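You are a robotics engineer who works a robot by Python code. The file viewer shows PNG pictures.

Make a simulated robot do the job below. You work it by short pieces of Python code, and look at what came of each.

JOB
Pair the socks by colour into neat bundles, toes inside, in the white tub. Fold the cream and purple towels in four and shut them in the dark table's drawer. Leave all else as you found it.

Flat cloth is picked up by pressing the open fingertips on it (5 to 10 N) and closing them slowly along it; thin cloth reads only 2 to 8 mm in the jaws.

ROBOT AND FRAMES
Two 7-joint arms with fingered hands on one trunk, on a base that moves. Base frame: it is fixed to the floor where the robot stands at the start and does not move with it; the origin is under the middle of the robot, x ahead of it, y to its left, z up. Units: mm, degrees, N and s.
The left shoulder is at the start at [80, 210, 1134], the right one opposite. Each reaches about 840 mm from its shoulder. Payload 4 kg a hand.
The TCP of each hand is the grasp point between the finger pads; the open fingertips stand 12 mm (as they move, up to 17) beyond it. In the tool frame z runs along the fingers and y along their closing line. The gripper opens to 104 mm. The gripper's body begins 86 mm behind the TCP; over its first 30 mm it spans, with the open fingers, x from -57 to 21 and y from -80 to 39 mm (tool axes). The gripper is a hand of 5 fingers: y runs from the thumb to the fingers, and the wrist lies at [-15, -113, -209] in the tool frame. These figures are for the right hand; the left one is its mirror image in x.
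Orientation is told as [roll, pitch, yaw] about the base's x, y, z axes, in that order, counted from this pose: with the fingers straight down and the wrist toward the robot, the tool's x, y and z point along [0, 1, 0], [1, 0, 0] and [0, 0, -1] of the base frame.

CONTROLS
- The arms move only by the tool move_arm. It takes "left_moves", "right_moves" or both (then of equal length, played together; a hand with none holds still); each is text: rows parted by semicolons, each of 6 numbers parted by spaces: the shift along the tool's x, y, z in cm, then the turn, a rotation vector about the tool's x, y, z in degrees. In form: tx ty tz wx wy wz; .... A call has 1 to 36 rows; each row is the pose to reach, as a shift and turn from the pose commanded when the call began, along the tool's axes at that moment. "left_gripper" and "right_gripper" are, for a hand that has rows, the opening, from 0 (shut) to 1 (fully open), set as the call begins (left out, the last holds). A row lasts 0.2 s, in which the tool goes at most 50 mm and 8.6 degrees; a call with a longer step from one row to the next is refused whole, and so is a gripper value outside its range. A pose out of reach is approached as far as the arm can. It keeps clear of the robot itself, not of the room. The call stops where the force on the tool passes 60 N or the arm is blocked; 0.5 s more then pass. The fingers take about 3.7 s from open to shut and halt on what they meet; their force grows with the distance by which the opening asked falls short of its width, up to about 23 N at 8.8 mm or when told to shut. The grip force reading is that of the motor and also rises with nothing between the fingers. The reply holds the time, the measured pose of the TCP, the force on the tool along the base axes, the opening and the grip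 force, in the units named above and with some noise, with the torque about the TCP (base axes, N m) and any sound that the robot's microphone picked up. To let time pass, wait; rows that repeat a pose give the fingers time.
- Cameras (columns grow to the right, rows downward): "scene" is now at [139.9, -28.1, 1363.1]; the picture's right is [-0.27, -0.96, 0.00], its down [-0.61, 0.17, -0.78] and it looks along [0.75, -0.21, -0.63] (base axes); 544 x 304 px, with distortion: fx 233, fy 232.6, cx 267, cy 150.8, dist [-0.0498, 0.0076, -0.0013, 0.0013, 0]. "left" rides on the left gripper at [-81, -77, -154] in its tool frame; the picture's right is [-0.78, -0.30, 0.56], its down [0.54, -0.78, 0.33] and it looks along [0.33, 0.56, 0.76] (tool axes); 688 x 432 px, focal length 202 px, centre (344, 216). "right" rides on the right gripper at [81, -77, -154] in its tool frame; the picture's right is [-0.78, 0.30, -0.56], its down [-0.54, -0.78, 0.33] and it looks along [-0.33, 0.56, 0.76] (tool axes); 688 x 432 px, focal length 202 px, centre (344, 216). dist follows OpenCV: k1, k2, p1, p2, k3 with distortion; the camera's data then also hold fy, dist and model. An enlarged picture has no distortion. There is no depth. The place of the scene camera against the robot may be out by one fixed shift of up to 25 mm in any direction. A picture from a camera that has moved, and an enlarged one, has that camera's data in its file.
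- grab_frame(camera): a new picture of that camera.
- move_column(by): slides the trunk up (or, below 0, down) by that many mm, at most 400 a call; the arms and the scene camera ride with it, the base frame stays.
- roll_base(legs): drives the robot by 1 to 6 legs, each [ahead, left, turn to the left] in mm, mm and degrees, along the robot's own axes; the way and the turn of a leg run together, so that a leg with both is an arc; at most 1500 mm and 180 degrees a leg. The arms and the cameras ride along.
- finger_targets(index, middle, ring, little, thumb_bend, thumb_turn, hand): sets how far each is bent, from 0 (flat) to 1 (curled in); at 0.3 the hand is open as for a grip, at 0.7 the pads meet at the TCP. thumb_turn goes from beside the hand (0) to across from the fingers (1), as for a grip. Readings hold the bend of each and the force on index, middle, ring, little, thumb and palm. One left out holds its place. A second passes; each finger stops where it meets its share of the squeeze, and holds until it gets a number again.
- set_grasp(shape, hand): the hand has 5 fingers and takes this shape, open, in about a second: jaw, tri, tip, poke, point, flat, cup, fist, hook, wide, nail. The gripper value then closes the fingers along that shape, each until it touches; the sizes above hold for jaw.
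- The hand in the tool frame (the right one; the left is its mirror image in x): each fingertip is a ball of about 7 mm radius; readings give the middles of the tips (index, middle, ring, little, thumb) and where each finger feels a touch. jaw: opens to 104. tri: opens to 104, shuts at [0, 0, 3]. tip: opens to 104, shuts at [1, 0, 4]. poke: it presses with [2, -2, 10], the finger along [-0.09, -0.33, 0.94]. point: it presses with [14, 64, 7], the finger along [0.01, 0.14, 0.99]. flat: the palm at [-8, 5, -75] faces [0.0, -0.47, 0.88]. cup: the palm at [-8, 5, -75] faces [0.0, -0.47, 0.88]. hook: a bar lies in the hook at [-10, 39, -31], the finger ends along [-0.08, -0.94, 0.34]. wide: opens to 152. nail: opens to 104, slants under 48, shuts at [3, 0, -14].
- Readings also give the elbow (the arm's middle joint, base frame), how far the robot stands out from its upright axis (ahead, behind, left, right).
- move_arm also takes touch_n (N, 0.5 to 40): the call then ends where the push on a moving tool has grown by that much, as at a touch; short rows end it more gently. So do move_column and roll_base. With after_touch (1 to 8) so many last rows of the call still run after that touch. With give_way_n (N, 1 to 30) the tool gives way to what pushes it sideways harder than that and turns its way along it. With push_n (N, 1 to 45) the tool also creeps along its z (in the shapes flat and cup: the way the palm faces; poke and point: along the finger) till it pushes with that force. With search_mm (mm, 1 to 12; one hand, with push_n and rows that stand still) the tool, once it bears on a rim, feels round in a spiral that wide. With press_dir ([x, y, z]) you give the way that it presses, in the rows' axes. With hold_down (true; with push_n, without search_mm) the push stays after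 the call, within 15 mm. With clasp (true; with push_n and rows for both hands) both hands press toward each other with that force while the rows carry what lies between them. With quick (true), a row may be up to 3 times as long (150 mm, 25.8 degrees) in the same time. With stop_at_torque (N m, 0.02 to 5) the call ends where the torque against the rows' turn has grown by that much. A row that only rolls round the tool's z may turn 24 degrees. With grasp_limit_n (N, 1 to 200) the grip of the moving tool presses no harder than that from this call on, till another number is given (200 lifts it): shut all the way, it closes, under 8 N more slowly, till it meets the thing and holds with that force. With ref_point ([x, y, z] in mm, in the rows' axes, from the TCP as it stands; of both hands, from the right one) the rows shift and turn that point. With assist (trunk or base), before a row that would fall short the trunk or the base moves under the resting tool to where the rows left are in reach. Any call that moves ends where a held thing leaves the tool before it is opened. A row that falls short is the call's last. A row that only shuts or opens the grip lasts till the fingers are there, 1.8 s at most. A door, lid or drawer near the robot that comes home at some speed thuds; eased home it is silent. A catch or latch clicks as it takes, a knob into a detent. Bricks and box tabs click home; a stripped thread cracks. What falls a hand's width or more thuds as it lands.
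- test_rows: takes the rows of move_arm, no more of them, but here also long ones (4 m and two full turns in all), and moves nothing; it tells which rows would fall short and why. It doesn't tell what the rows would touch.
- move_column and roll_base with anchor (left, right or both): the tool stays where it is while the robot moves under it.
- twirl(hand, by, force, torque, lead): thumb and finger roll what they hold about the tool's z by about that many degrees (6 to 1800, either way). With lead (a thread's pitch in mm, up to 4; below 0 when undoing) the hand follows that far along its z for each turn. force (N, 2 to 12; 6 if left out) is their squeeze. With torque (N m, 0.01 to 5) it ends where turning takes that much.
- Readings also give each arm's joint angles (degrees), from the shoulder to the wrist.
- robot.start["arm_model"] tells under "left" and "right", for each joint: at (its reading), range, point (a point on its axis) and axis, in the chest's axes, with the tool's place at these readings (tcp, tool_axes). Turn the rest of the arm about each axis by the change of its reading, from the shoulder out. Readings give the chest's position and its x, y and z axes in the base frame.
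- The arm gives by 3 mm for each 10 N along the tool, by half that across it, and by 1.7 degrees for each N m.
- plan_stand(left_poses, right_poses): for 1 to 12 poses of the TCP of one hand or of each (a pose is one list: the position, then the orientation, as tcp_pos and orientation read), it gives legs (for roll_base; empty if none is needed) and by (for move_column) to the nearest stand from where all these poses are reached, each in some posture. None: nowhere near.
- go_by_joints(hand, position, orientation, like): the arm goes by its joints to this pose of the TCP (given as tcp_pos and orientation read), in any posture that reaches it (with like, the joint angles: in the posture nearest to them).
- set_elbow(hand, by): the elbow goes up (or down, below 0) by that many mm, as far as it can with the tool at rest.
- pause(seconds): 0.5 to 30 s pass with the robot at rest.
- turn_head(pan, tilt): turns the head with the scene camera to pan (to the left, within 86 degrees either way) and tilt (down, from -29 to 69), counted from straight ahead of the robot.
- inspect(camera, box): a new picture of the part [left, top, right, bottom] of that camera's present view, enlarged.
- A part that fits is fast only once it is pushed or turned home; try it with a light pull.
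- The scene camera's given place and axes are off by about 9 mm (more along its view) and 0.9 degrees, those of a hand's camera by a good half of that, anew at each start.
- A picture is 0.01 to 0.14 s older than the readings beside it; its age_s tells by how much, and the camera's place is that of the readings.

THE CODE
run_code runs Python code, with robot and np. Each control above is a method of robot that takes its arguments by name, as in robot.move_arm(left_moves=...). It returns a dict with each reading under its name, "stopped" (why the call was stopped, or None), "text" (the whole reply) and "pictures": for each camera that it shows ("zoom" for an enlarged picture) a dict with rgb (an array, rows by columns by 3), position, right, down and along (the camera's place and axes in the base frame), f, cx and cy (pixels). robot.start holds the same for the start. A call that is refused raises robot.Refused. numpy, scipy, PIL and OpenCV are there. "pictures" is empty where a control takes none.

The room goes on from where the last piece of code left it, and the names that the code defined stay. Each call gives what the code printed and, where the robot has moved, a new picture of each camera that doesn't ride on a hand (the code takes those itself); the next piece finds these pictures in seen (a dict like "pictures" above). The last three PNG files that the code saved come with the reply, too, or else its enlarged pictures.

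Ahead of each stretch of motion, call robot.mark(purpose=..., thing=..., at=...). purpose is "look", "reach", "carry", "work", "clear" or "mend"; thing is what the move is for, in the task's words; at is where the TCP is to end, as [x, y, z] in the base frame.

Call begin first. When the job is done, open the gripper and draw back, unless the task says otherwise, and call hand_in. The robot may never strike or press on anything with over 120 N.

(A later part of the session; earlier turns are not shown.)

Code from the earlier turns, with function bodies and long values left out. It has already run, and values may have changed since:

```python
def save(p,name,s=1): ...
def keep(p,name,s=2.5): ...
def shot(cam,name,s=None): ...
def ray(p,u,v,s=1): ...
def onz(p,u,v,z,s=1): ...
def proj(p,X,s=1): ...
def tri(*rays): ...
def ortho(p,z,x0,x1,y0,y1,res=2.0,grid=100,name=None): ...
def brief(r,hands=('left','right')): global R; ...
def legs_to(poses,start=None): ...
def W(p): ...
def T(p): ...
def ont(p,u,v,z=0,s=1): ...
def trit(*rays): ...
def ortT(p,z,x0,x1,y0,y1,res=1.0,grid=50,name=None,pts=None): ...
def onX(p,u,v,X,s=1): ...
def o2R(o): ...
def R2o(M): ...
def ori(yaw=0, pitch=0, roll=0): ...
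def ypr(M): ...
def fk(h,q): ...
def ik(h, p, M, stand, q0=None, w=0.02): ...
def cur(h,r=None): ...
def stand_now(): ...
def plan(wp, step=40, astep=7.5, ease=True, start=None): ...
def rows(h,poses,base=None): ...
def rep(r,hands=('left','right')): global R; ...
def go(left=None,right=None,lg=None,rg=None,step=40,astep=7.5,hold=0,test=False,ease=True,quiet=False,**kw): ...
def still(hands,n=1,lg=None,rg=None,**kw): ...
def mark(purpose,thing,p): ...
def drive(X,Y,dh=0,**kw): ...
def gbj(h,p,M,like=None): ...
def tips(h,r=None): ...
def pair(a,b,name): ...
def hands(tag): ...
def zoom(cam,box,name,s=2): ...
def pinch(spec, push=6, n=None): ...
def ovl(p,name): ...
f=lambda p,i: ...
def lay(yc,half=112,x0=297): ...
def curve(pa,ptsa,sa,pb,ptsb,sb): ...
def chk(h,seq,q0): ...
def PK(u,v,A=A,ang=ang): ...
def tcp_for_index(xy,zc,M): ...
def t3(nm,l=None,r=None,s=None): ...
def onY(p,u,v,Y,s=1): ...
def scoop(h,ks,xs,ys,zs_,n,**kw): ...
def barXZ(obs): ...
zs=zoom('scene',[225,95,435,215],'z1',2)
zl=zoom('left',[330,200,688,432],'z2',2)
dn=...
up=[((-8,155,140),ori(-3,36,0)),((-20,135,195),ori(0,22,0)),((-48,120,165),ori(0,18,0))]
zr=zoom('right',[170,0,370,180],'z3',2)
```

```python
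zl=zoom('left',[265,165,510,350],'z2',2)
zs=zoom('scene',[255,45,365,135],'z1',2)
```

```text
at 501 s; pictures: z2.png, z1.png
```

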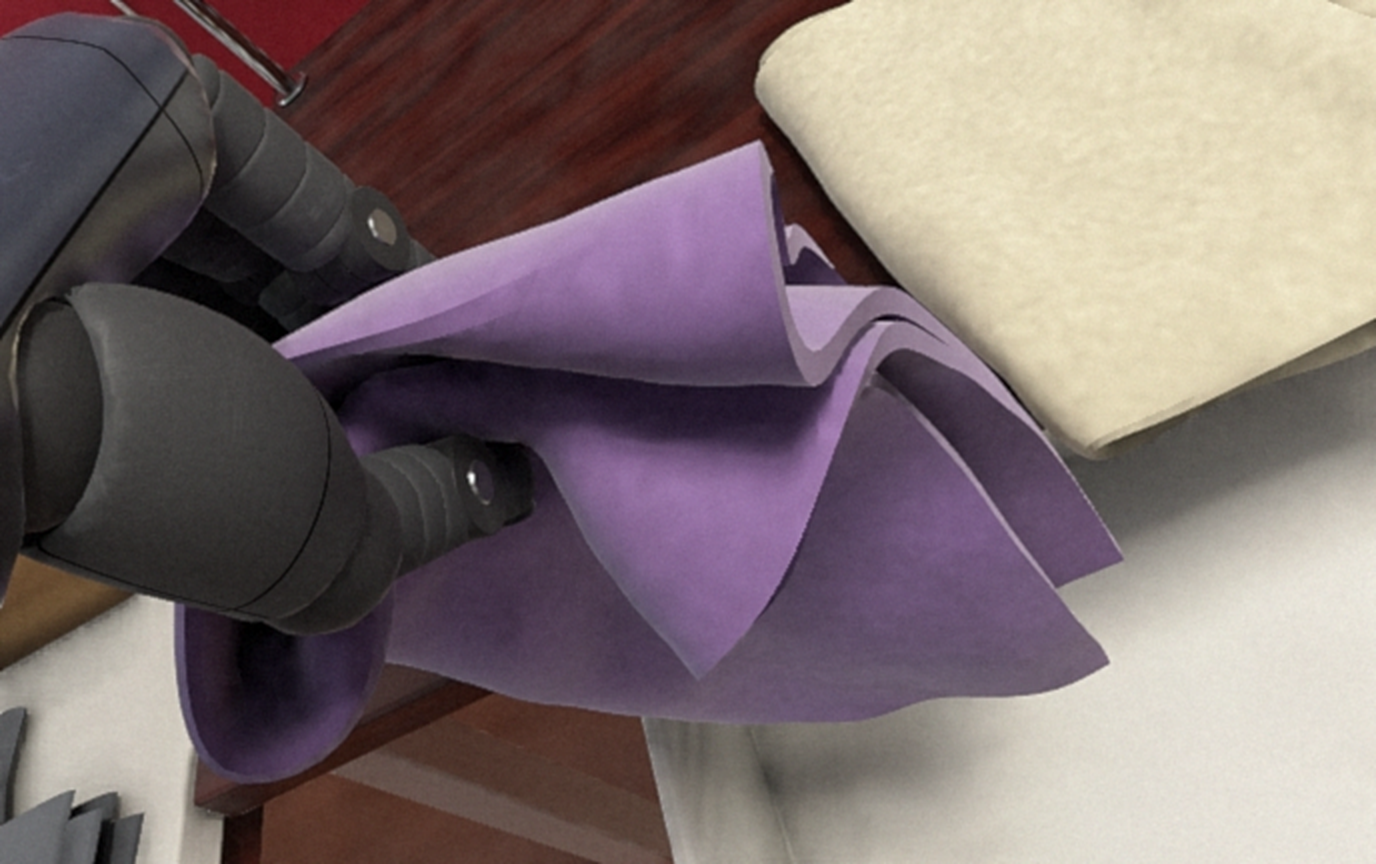

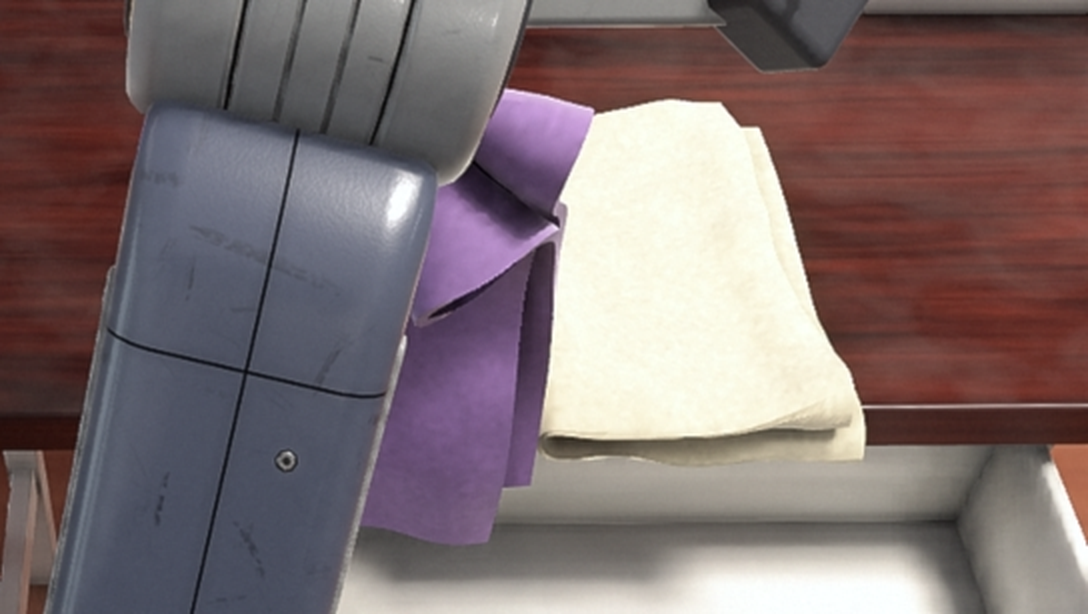

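```python
t3('front layer corner',l=(1108,663),s=(488,543))
t3('2nd layer corner',l=(1122,560),s=(530,485))
t3('flop corner',l=(703,678),s=(418,322),r=(930,512))
t3('top half corner',l=(760,143),s=(593,112),r=(1100,505))
for X in (-20,-40,-60):
    print(X,'hem L',[onX(zl,u,v,X,2).round()[1:].tolist() for u,v in ((850,720),(640,714),(490,690),(392,662))],'spine R',[onX(zr,u,v,X,2).round()[1:].tolist() for u,v in ((800,330),(720,450),(635,582))],'open R',onX(zr,930,808,X,2).round()[1:])
```

```text
front layer corner [-67.6  56.9  -8.7] [1.7, 1.7]
2nd layer corner [-53.4  40.3  10.5] [2.2, 2.2]
flop corner [-98.5 101.4 137.1] [2.0, 2.1, 1.0]
top half corner [-78.3  48.1 205.5] [5.7, 3.8, 8.0]
-20 hem L [[155.0, -112.0], [206.0, -36.0], [229.0, 24.0], [237.0, 65.0]] spine R [[192.0, 211.0], [188.0, 140.0], [182.0, 67.0]] open R [27. 67.]
-40 hem L [[139.0, -58.0], [183.0, 8.0], [203.0, 60.0], [210.0, 95.0]] spine R [[187.0, 197.0], [183.0, 129.0], [178.0, 60.0]] open R [29. 59.]
-60 hem L [[123.0, -4.0], [161.0, 52.0], [177.0, 95.0], [183.0, 125.0]] spine R [[182.0, 184.0], [178.0, 119.0], [173.0, 53.0]] open R [32. 52.]
at 501 s; pictures: none, as the robot has not moved
```

```python
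dn=[((-30,118,115),ori(0,20,0)),((-27,117,76),ori(0,22,0)),((-58,114,38),ori(0,25,0)),((-66,112,8),ori(0,28,0))]
go(dn,step=12)
pl,pr=hands('k')
zs=zoom('scene',[225,80,365,180],'z1',2)
zl=zoom('left',[255,165,560,400],'z2',2)
```

```text
t 505.1 stopped: None stand [-620.3  156.3  279.8    0. ]
  left [-66.3 111.2   8.3] ypr [ 0.1 27.9 -0.4] F [1.4 0.2 0.6] w 0.0 gf 22.9 ff [0.0, 0.1, 0.0, 0.0, 0.1, 0.1] 
      q [-54.0, 24.4, 17.3, 91.3, -44.4, -59.8, 37.3] elb [-485.  278.   -1.]
  >> left joints allow a turn about the tool's z of: [230.0, -150.0]
at 505 s; pictures: scene, hk.png, z1.png, z2.png
```

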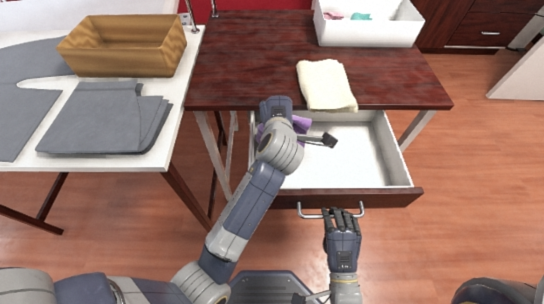

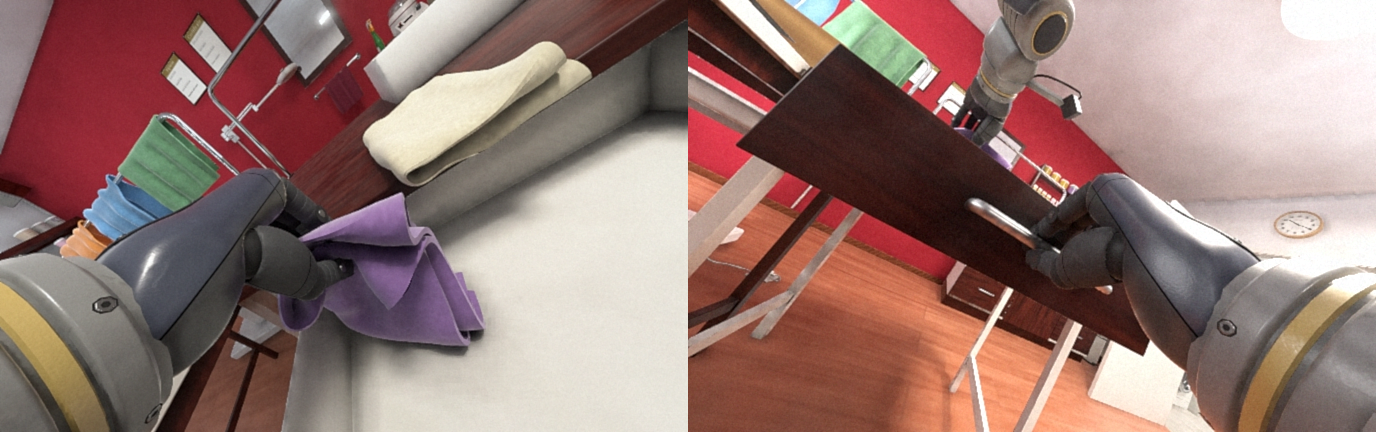

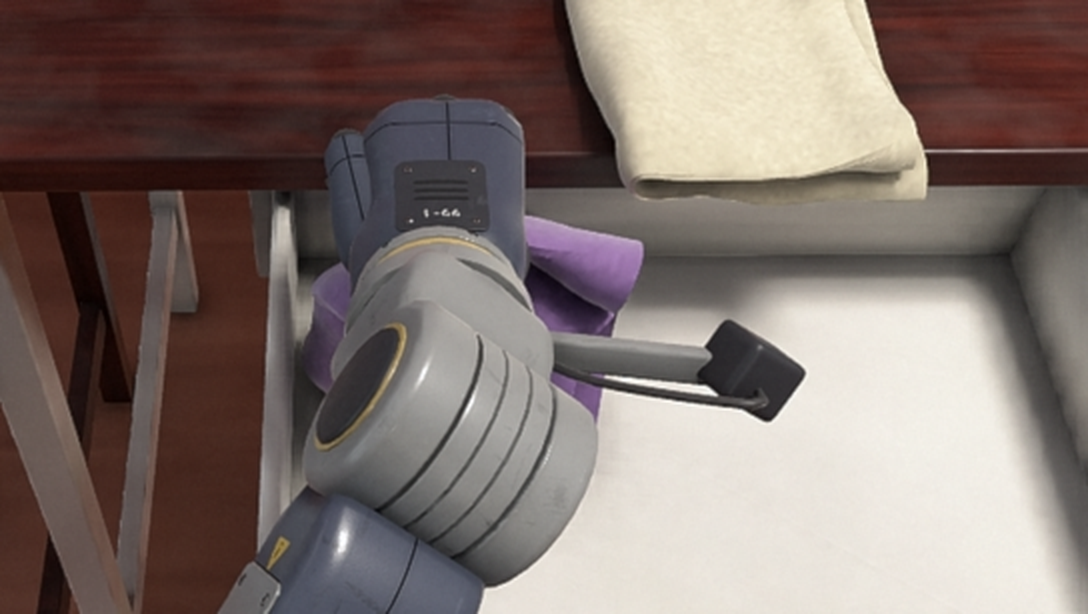

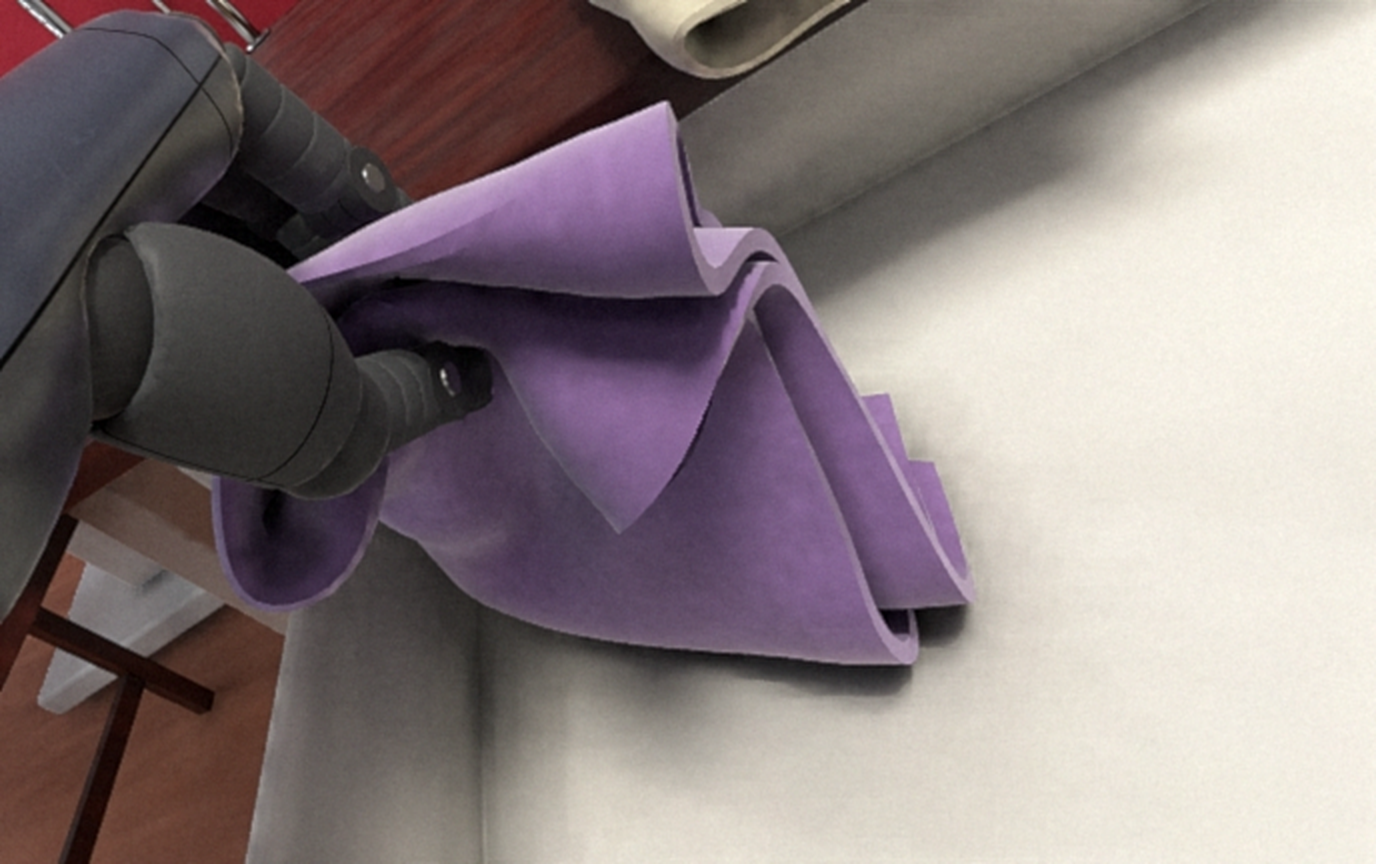

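```python
for nm,(u,v),zz in (('hem a',(890,395),-108),('hem b',(935,462),-113),('bend 2',(970,595),-102),('bend 1',(915,660),-104),('bend left',(520,620),-104),('wall foot',(482,760),-117)):
    print(nm,ont(zl,u,v,zz,2).round())
print('scene bend',ont(zs,597,421,-104,2).round())
t3('bend1',l=(915,660),s=(597,421))
```

```text
hem a [ -48.   36. -108.]
hem b [ -70.   35. -113.]
bend 2 [-109.   45. -102.]
bend 1 [-117.   63. -104.]
bend left [ -71.  174. -104.]
wall foot [-101.  201. -117.]
scene bend [ -81.   42. -104.]
bend1 [-145.5   54.8  -22. ] [6.5, 6.5]
at 505 s; pictures: none, as the robot has not moved
```

```python
mark('clear','drawer',(-335,-2,-80))
p0,M=cur('right')
r=robot.move_arm(right_moves=rows('right',[(p0+np.array([-d,0,d*0.15]),M) for d in (1,2,3,6,12,22,32)]),right_gripper=0.36); rep(r,['right'])
MC=ori(0,52,0)
Lw=[((-70,116,70),ori(0,26,0)),((-62,135,150),ori(0,24,0)),((-45,160,205),ori(0,24,0)),((20,165,215),ori(0,24,0))]
Rw=[((-338,-8,-30),ori(0,58,0)),((-300,-18,35),ori(0,50,0)),((-190,-24,35),ori(0,50,0)),((-70,-24,12),MC)]
pl_=go(Lw,Rw,test=True,step=28)
st=stand_now(); chk('right',Rw,R['right_joint angles']); chk('left',Lw,R['left_joint angles'])
```

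```text
t 507.3 stopped: None stand [-621.9  157.1  279.8    0. ]
  right [-334.     1.3  -77.2] ypr [ 0.1 66.2 -0.1] F [-0.4 -0.5 -1.7] w 36.7 gf 0.1 ff [0.1, 0.0, 0.0, 0.0, 0.0, 0.0] 
      q [8.8, -52.1, -7.0, 94.1, -6.5, 60.8, -1.2] elb [-789.  -17.  111.]
  >> right joints allow a turn about the tool's z of: [20.0, -100.0]
16 rows: every row is in reach
left fingertips at the last pose, as now bent (base frame): [[1075.0, -203.0, 1012.0], [1077.0, -221.0, 1011.0], [1076.0, -238.0, 1019.0], [1090.0, -250.0, 1025.0], [1096.0, -208.0, 1004.0]]
right fingertips at the last pose, as now bent (base frame): [[1140.0, -22.0, 828.0], [1139.0, -5.0, 828.0], [1141.0, 11.0, 831.0], [1148.0, 27.0, 840.0], [1173.0, -13.0, 787.0]]
right [-338   -8  -30] [ 0. 58.  0.] [  1. -63.  -7. 113.   3.  45.  -9.] 0.0 elb [-817.  -54.  161.] wr [-576.  -23.  -15.]
right [-300  -18   35] [ 0. 50.  0.] [-15. -63.  -6. 134.  46.  25. -48.] 0.2 elb [-808. -127.  161.] wr [-533.  -33.   82.]
right [-190  -24   35] [ 0. 50.  0.] [ -43.  -36.   19.  127.  113.   28. -102.] 0.1 elb [-686. -181.   48.] wr [-423.  -39.   82.]
right [-70 -24  12] [ 0. 52.  0.] [ -57.  -11.   47.  106.  135.   16. -128.] 0.0 elb [-591. -105.  -13.] wr [-305.  -39.   51.]
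left [-70 116  70] [ 0. 26.  0.] [-53.  32.  17.  96. -41. -70.  27.] 0.0 elb [-461.  249.   14.] wr [-264.  131.  208.]
left [-62 135 150] [ 0. 24.  0.] [-50.  45.  17.  98. -38. -82.  14.] 0.0 elb [-418.  211.   53.] wr [-251.  150.  295.]
left [-45 160 205] [ 0. 24.  0.] [-45.  54.  18.  97. -37. -87.   6.] 0.0 elb [-381.  197.   89.] wr [-234.  175.  350.]
left [ 20 165 215] [ 0. 24.  0.] [-39.  61.  19.  83. -34. -79.   6.] 0.0 elb [-348.  200.  119.] wr [-169.  180.  360.]
at 507 s; pictures: scene
```

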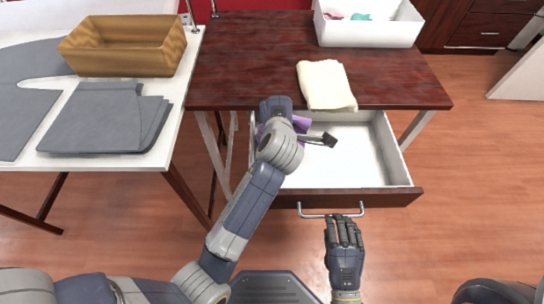

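```python
mark('reach','cream towel',(-70,-24,12))
go(Lw,Rw,rg=0.62,step=22)
pl,pr=hands('l')
p=shot('scene','s_j',2)
zr=zoom('right',[130,60,450,330],'z3',2)
```

```text
t 512.3 stopped: None stand [-620.3  156.9  278.9    0. ]
  left [ 20.  163.8 214.8] ypr [-0.3 24.4  0.3] F [-0.2  0.5 -0.5] w 0.0 gf 22.8 ff [0.1, 0.0, 0.0, 0.0, 0.1, 0.1] 
      q [-39.8, 61.5, 19.3, 82.9, -35.0, -78.7, 5.8] elb [-351.  200.  119.]
  right [-70.  -25.   10.8] ypr [-0.2 51.8  0. ] F [-0.6 -0.3 -0.2] w 64.7 gf 0.0 ff [0.0, 0.1, 0.0, 0.0, 0.1, 0.0] 
      q [37.6, -8.8, -36.2, 106.3, 7.9, -10.5, -13.0] elb [-599.  -24.  -15.]
  >> left joints allow a turn about the tool's z of: [130.0, -100.0] | right joints allow a turn about the tool's z of: [0.0, 0.0]
at 513 s; pictures: scene, hl.png, s_j.png, z3.png
```

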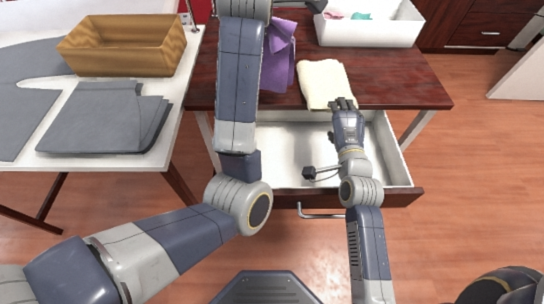

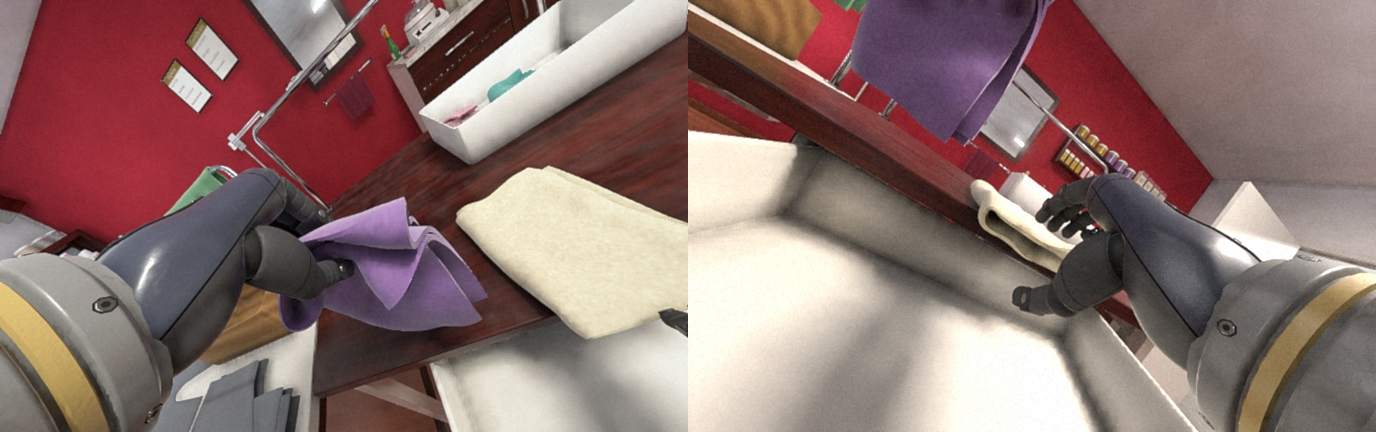

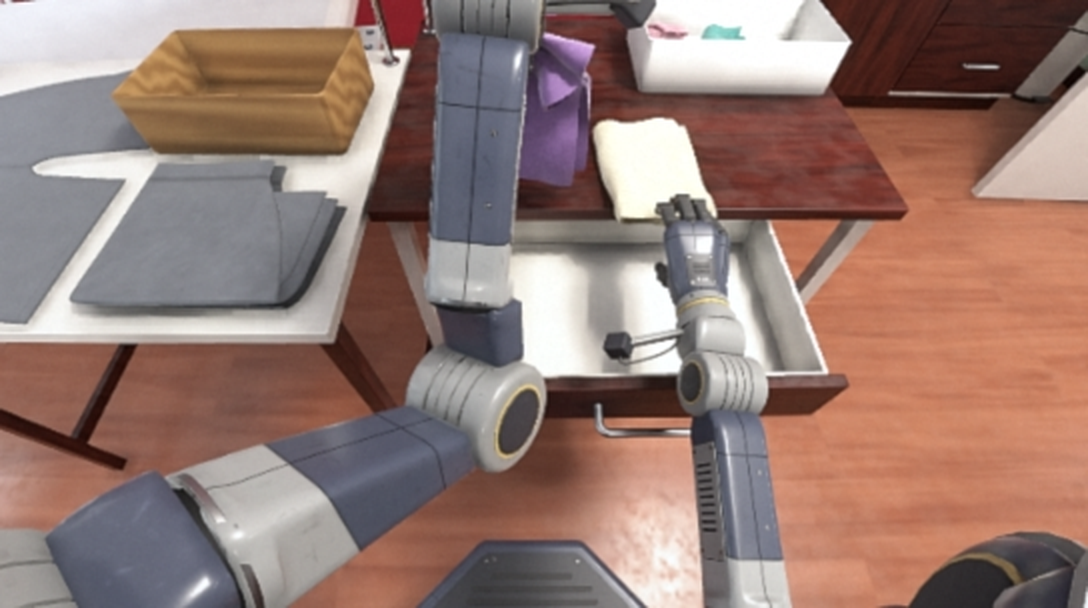

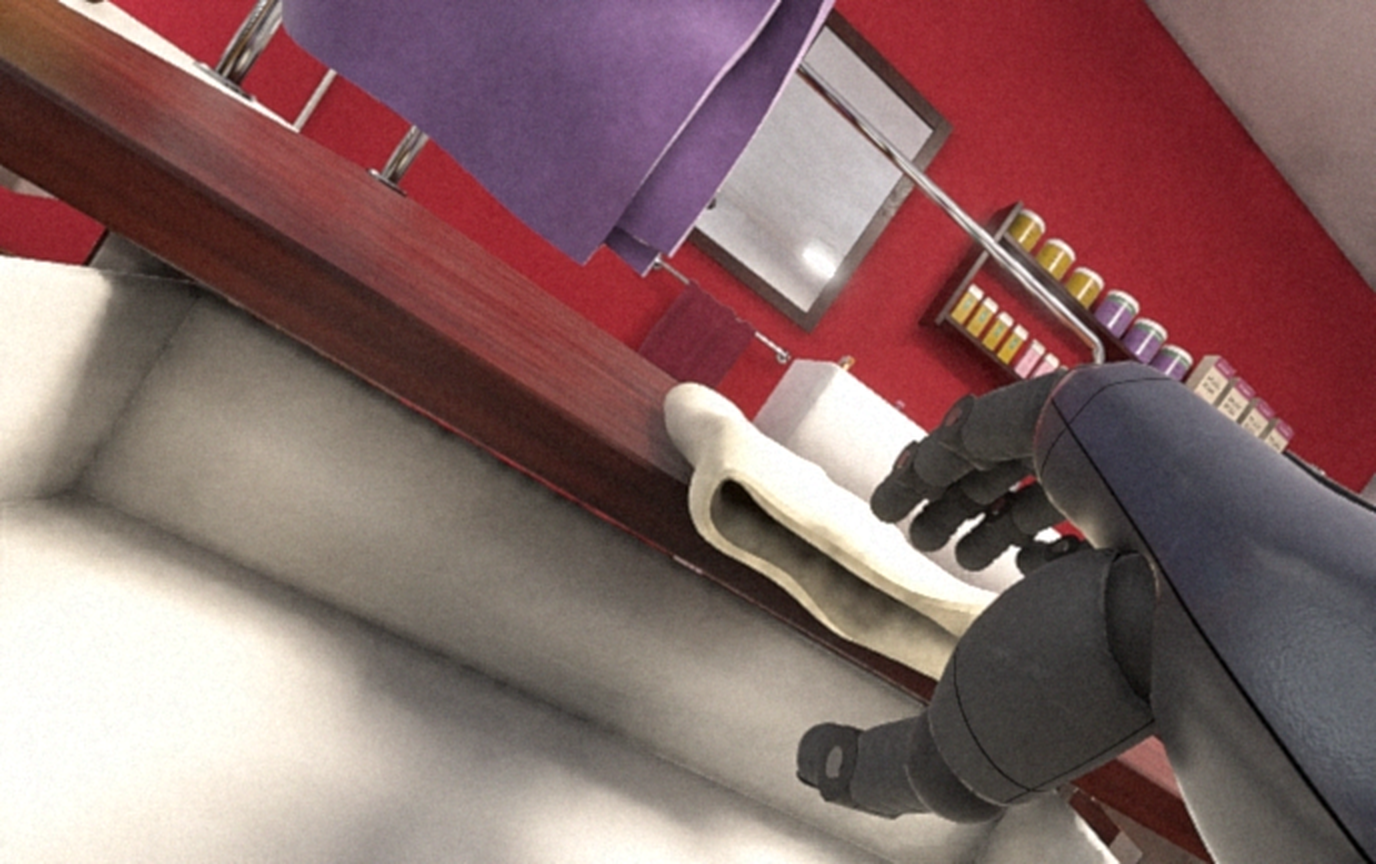

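```python
zl=zoom('left',[400,140,688,400],'z2',2)
print('bottom edge',[onX(zr,u,v,-27,2).round().tolist() for u,v in ((720,548),(790,592),(850,640),(935,678))])
print('top edge',[onX(zr,u,v,-27,2).round().tolist() for u,v in ((740,480),(830,550),(900,597),(960,630))])
print('top surface',[onX(zr,u,v,0,2).round().tolist() for u,v in ((820,467),(900,530))])
print('index seen',onX(zr,892,503,tips('right')[0][0],2).round(),tips('right')[0].round())
st=stand_now()
MC=ori(0,47,0)
chk('right',[((-30,-24,10),MC),((12,-24,6),MC),((-8,-24,20),MC),((-60,-60,25),ori(0,42,0)),((-100,-90,-30),ori(0,32,0)),((-125,-98,-70),ori(0,22,0)),((-150,-98,-88),ori(0,14,0))],R['right_joint angles'])
```

```text
bottom edge [[-27.0, 12.0, -2.0], [-27.0, -17.0, -3.0], [-27.0, -47.0, -7.0], [-27.0, -86.0, -3.0]]
top edge [[-27.0, 19.0, 20.0], [-27.0, -21.0, 17.0], [-27.0, -53.0, 16.0], [-27.0, -82.0, 18.0]]
top surface [[0.0, -8.0, 38.0], [0.0, -50.0, 35.0]]
index seen [-43. -23.  43.] [-43. -19.  39.]
right [-30 -24  10] [ 0. 47.  0.] [ 31.   3. -35. 102. -13. -21.  14.] 0.0 elb [-546.  -65.  -22.] wr [-260.  -39.   70.]
right [ 12 -24   6] [ 0. 47.  0.] [ 25.  12. -32.  93. -18. -20.  24.] 0.0 elb [-504.  -83.  -19.] wr [-218.  -39.   66.]
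right [ -8 -24  20] [ 0. 47.  0.] [ 27.   9. -33.  99. -15. -23.  19.] 0.0 elb [-519.  -77.  -21.] wr [-238.  -39.   80.]
right [-60 -60  25] [ 0. 42.  0.] [ 33.   1. -28. 111.   8. -32.  -7.] 0.0 elb [-556.  -55.  -22.] wr [-284.  -75.  105.]
right [-100  -90  -30] [ 0. 32.  0.] [ 36.  -5. -22. 111.  19. -40. -21.] 0.0 elb [-580.  -35.  -19.] wr [-307. -105.   87.]
right [-125  -98  -70] [ 0. 22.  0.] [ 37.  -5. -21. 111.  16. -49. -21.] 0.0 elb [-581.  -33.  -19.] wr [-309. -113.   82.]
right [-150  -98  -88] [ 0. 14.  0.] [ 37.  -5. -21. 112.  13. -58. -18.] 0.0 elb [-580.  -33.  -19.] wr [-311. -113.   88.]
at 513 s; pictures: z2.png
```

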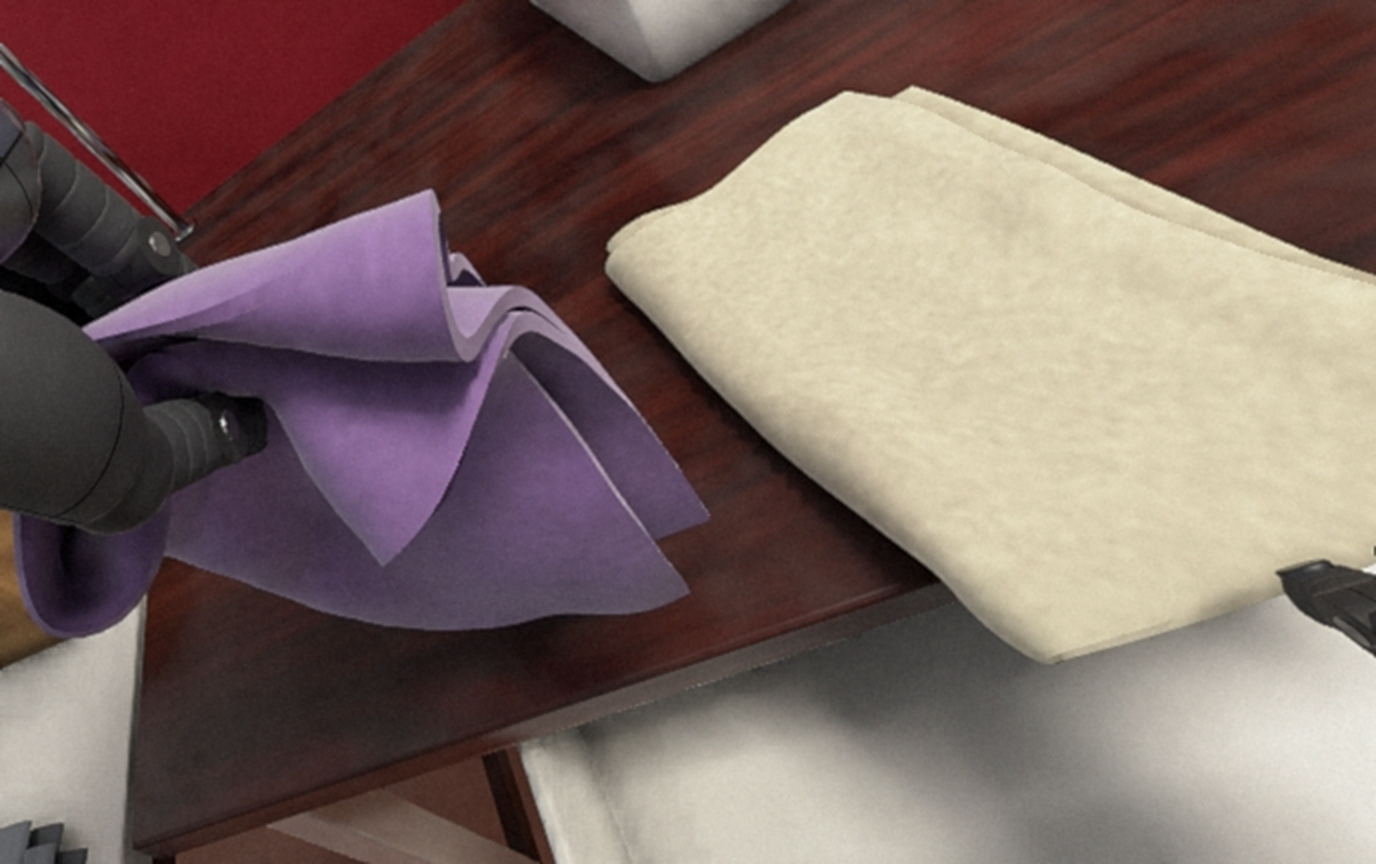

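```python
MC=ori(0,48,0)
mark('reach','cream towel',(18,-25,9))
Rw=[((-40,-25,9),MC),((18,-25,9),MC)]
pl_=go(right=Rw,test=True,step=13)
go(right=Rw,rg=0.8,step=13)
print(tips('right').round())
pl,pr=hands('m')
zr=zoom('right',[200,110,450,340],'z3',2)
zl=zoom('left',[440,130,688,400],'z2',2)
```

```text
9 rows: every row is in reach
right fingertips at the last pose, as now bent (base frame): [[1043.0, -29.0, 835.0], [1041.0, -12.0, 835.0], [1042.0, 5.0, 839.0], [1049.0, 20.0, 848.0], [1095.0, -19.0, 777.0]]
t 515.2 stopped: None stand [-619.9  156.7  279.1    0. ]
  right [ 17.9 -24.4   9.4] ypr [-0.2 48.1  0.3] F [-0.  -0.6 -1.4] w 84.6 gf 0.1 ff [0.0, 0.0, 0.1, 0.1, 0.1, 0.1] 
      q [38.2, 15.8, -49.6, 91.4, -26.6, -20.7, 38.2] elb [-498. -107.  -13.]
  >> right joints allow a turn about the tool's z of: [190.0, -100.0]
[[ 53. -19.  42.]
 [ 53. -36.  43.]
 [ 50. -52.  46.]
 [ 40. -68.  55.]
 [-14. -24. -30.]]
at 515 s; pictures: scene, hm.png, z3.png, z2.png
```

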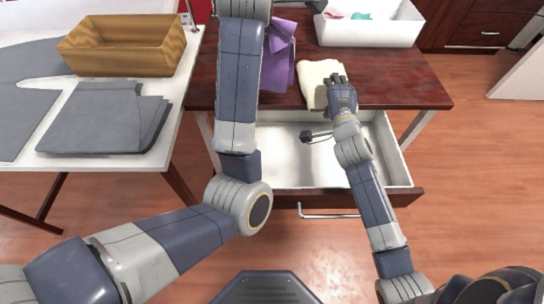

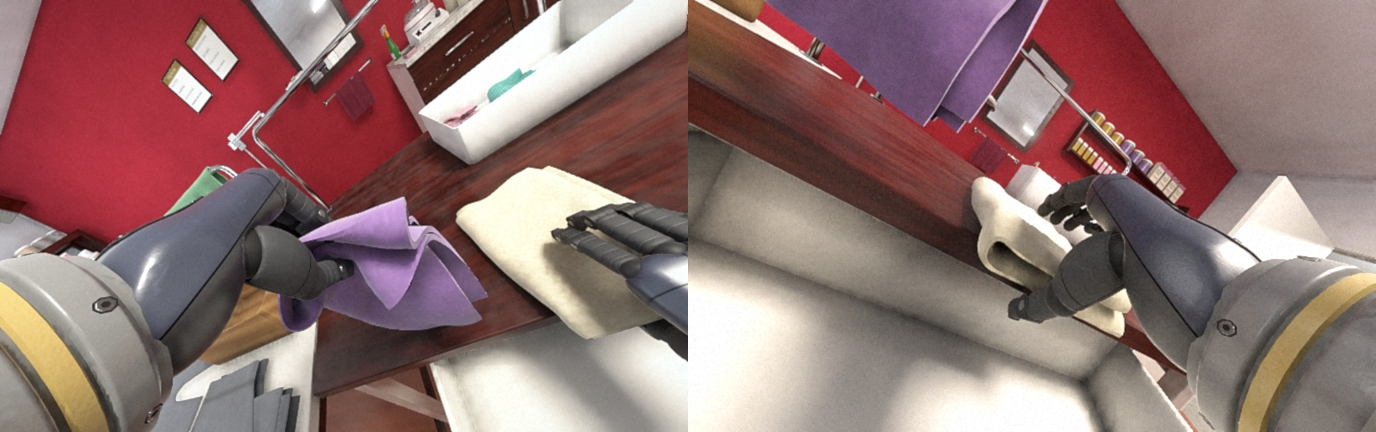

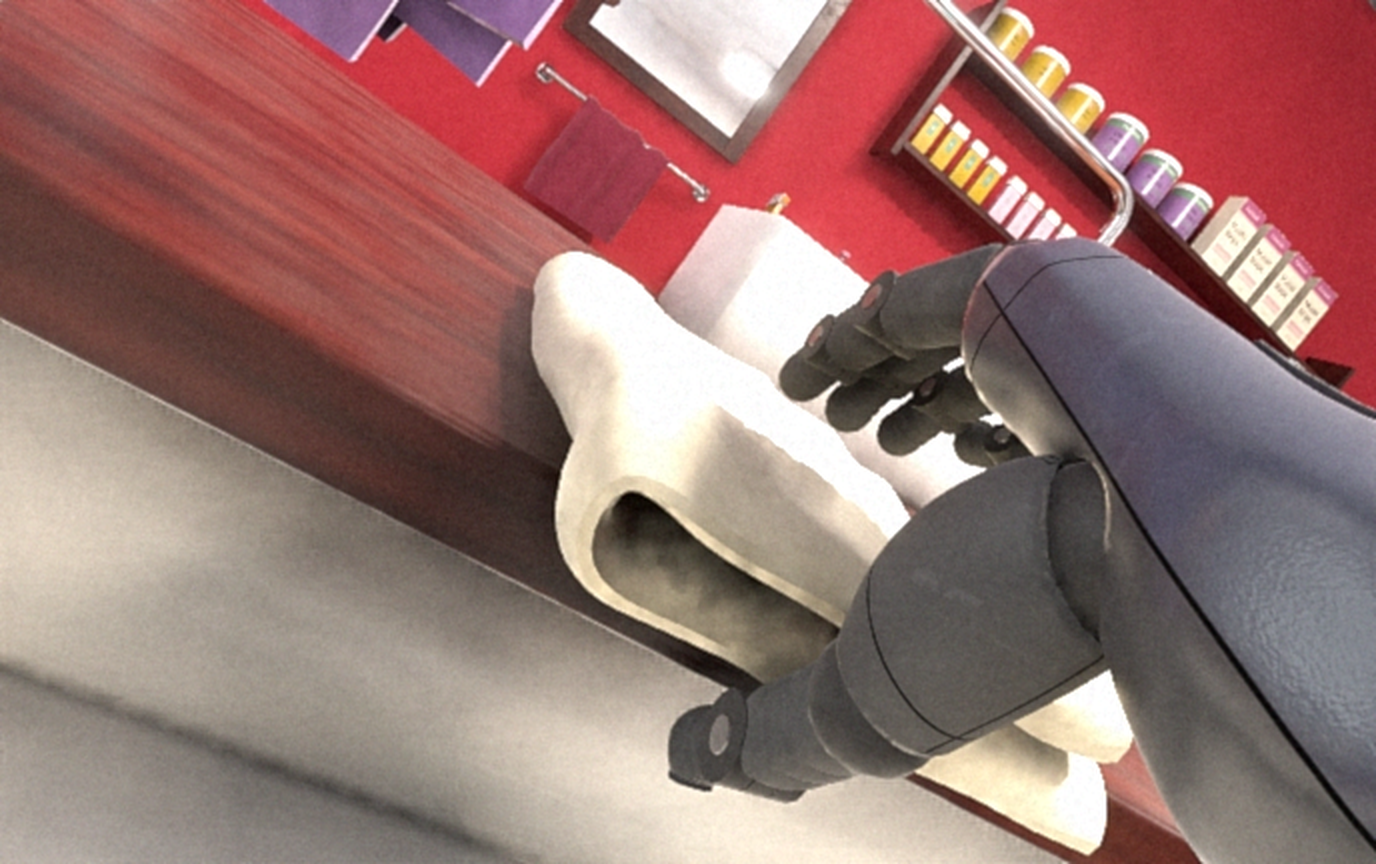

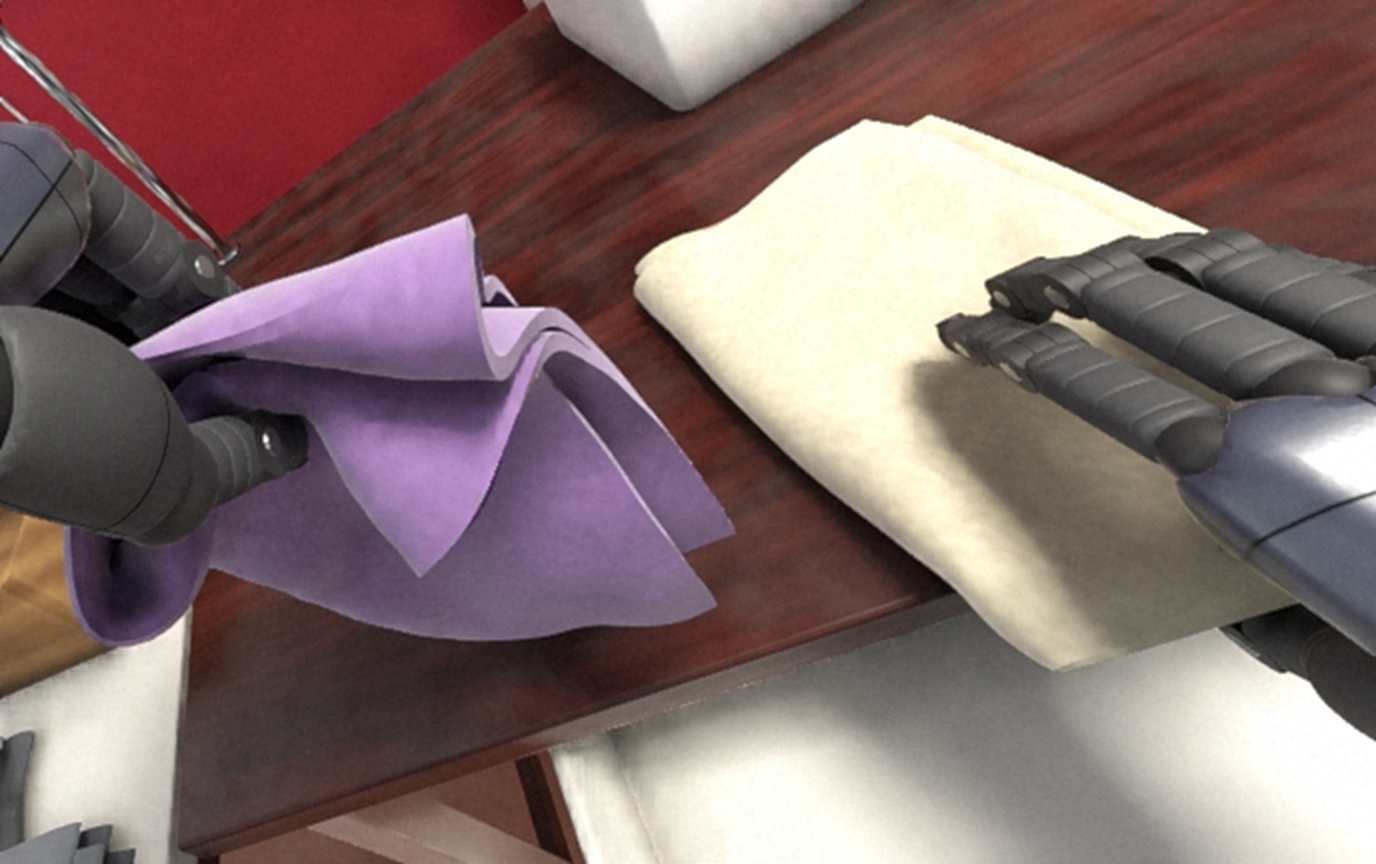

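```python
mark('reach','cream towel',(-4,-25,28))
scoop('right',[4,8,11,15],[14,7.6,2,-4],[-25]*4,[11.5,19.4,25,27.5],17,grasp_limit_n=200)
print(tips('right').round())
pl,pr=hands('n')
zr=zoom('right',[200,110,450,340],'z3',2)
zs=zoom('scene',[275,45,405,145],'z1',2)
```

```text
t 519.1 stopped: None stand [-620.   156.8  279.1    0. ]
  right [ -4.  -25.3  27.5] ypr [-0.1 48.2  0.1] F [ 1.4 -1.3 -0.3] w 1.6 gf 22.8 ff [0.1, 0.0, 0.0, 0.1, 0.0, 0.0] 
      q [43.8, 12.7, -53.5, 98.2, -20.4, -23.5, 29.9] elb [-515. -102.  -16.]
  >> right joints allow a turn about the tool's z of: [190.0, -80.0]
[[  3. -21.  30.]
 [  3. -35.  28.]
 [ -4. -54.  27.]
 [-11. -67.  37.]
 [-11. -26.  14.]]
at 519 s; pictures: scene, hn.png, z3.png, z1.png
```

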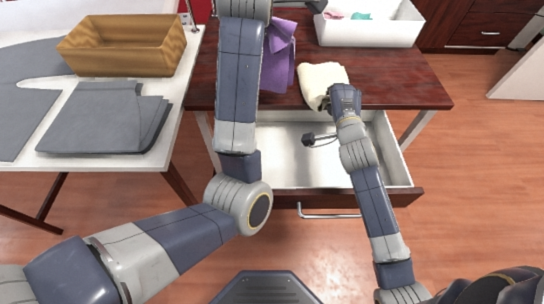

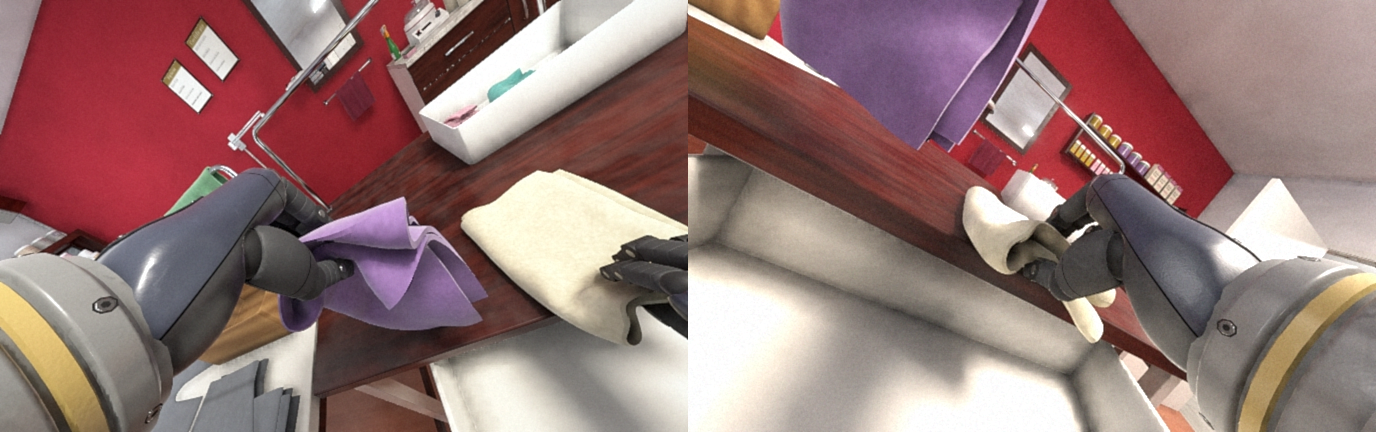

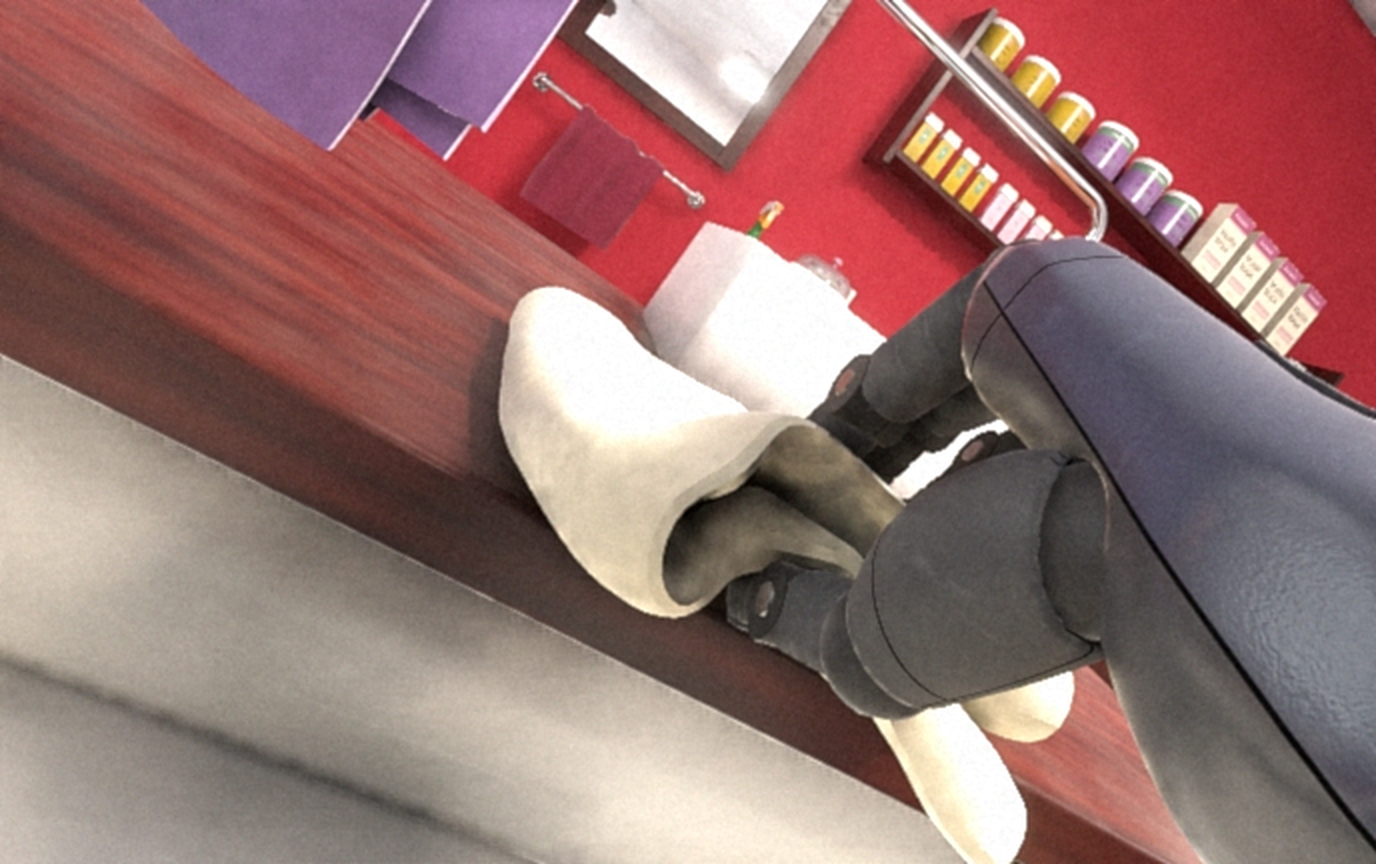

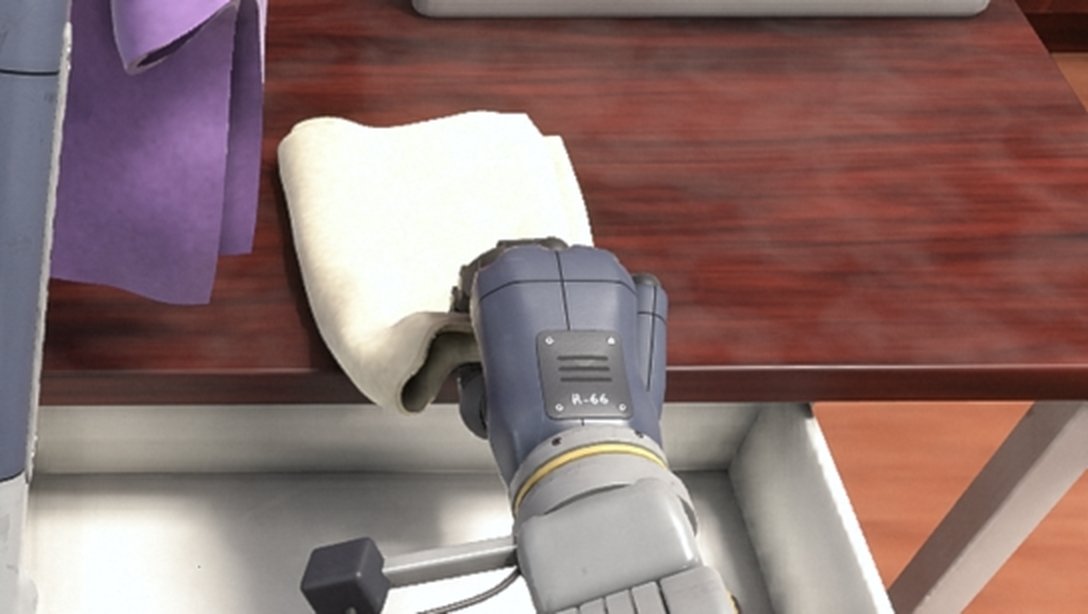

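```python
mark('carry','cream towel',(-150,-96,-86))
Rw=[((-12,-65,33),ori(2,47,0)),((-30,-100,28),ori(3,45,0)),((-70,-102,-5),ori(0,40,0))]
pl_=go(right=Rw+[((-100,-98,-48),ori(0,32,0)),((-122,-96,-76),ori(0,24,0)),((-150,-96,-86),ori(0,14,0))],test=True,step=12)
go(right=Rw,step=12)
pl,pr=hands('o')
zs=zoom('scene',[275,55,425,175],'z1',2)
```

```text
24 rows: every row is in reach
right fingertips at the last pose, as now bent (base frame): [[1224.0, 58.0, 711.0], [1226.0, 72.0, 710.0], [1230.0, 91.0, 714.0], [1231.0, 105.0, 726.0], [1247.0, 65.0, 707.0]]
t 522.7 stopped: None stand [-620.2  156.5  279.2    0. ]
  right [ -69.5 -101.9   -4.3] ypr [ 0.1 40.   0.1] F [-0.1 -1.  -1.2] w 0.0 gf 23.4 ff [0.0, 0.1, 0.0, 0.1, 0.0, 0.0] 
      q [102.7, 13.2, -98.1, 107.3, 15.6, -27.8, -2.1] elb [-578. -118.  -12.]
  >> right joints allow a turn about the tool's z of: [60.0, -60.0]
at 523 s; pictures: scene, ho.png, z1.png
```

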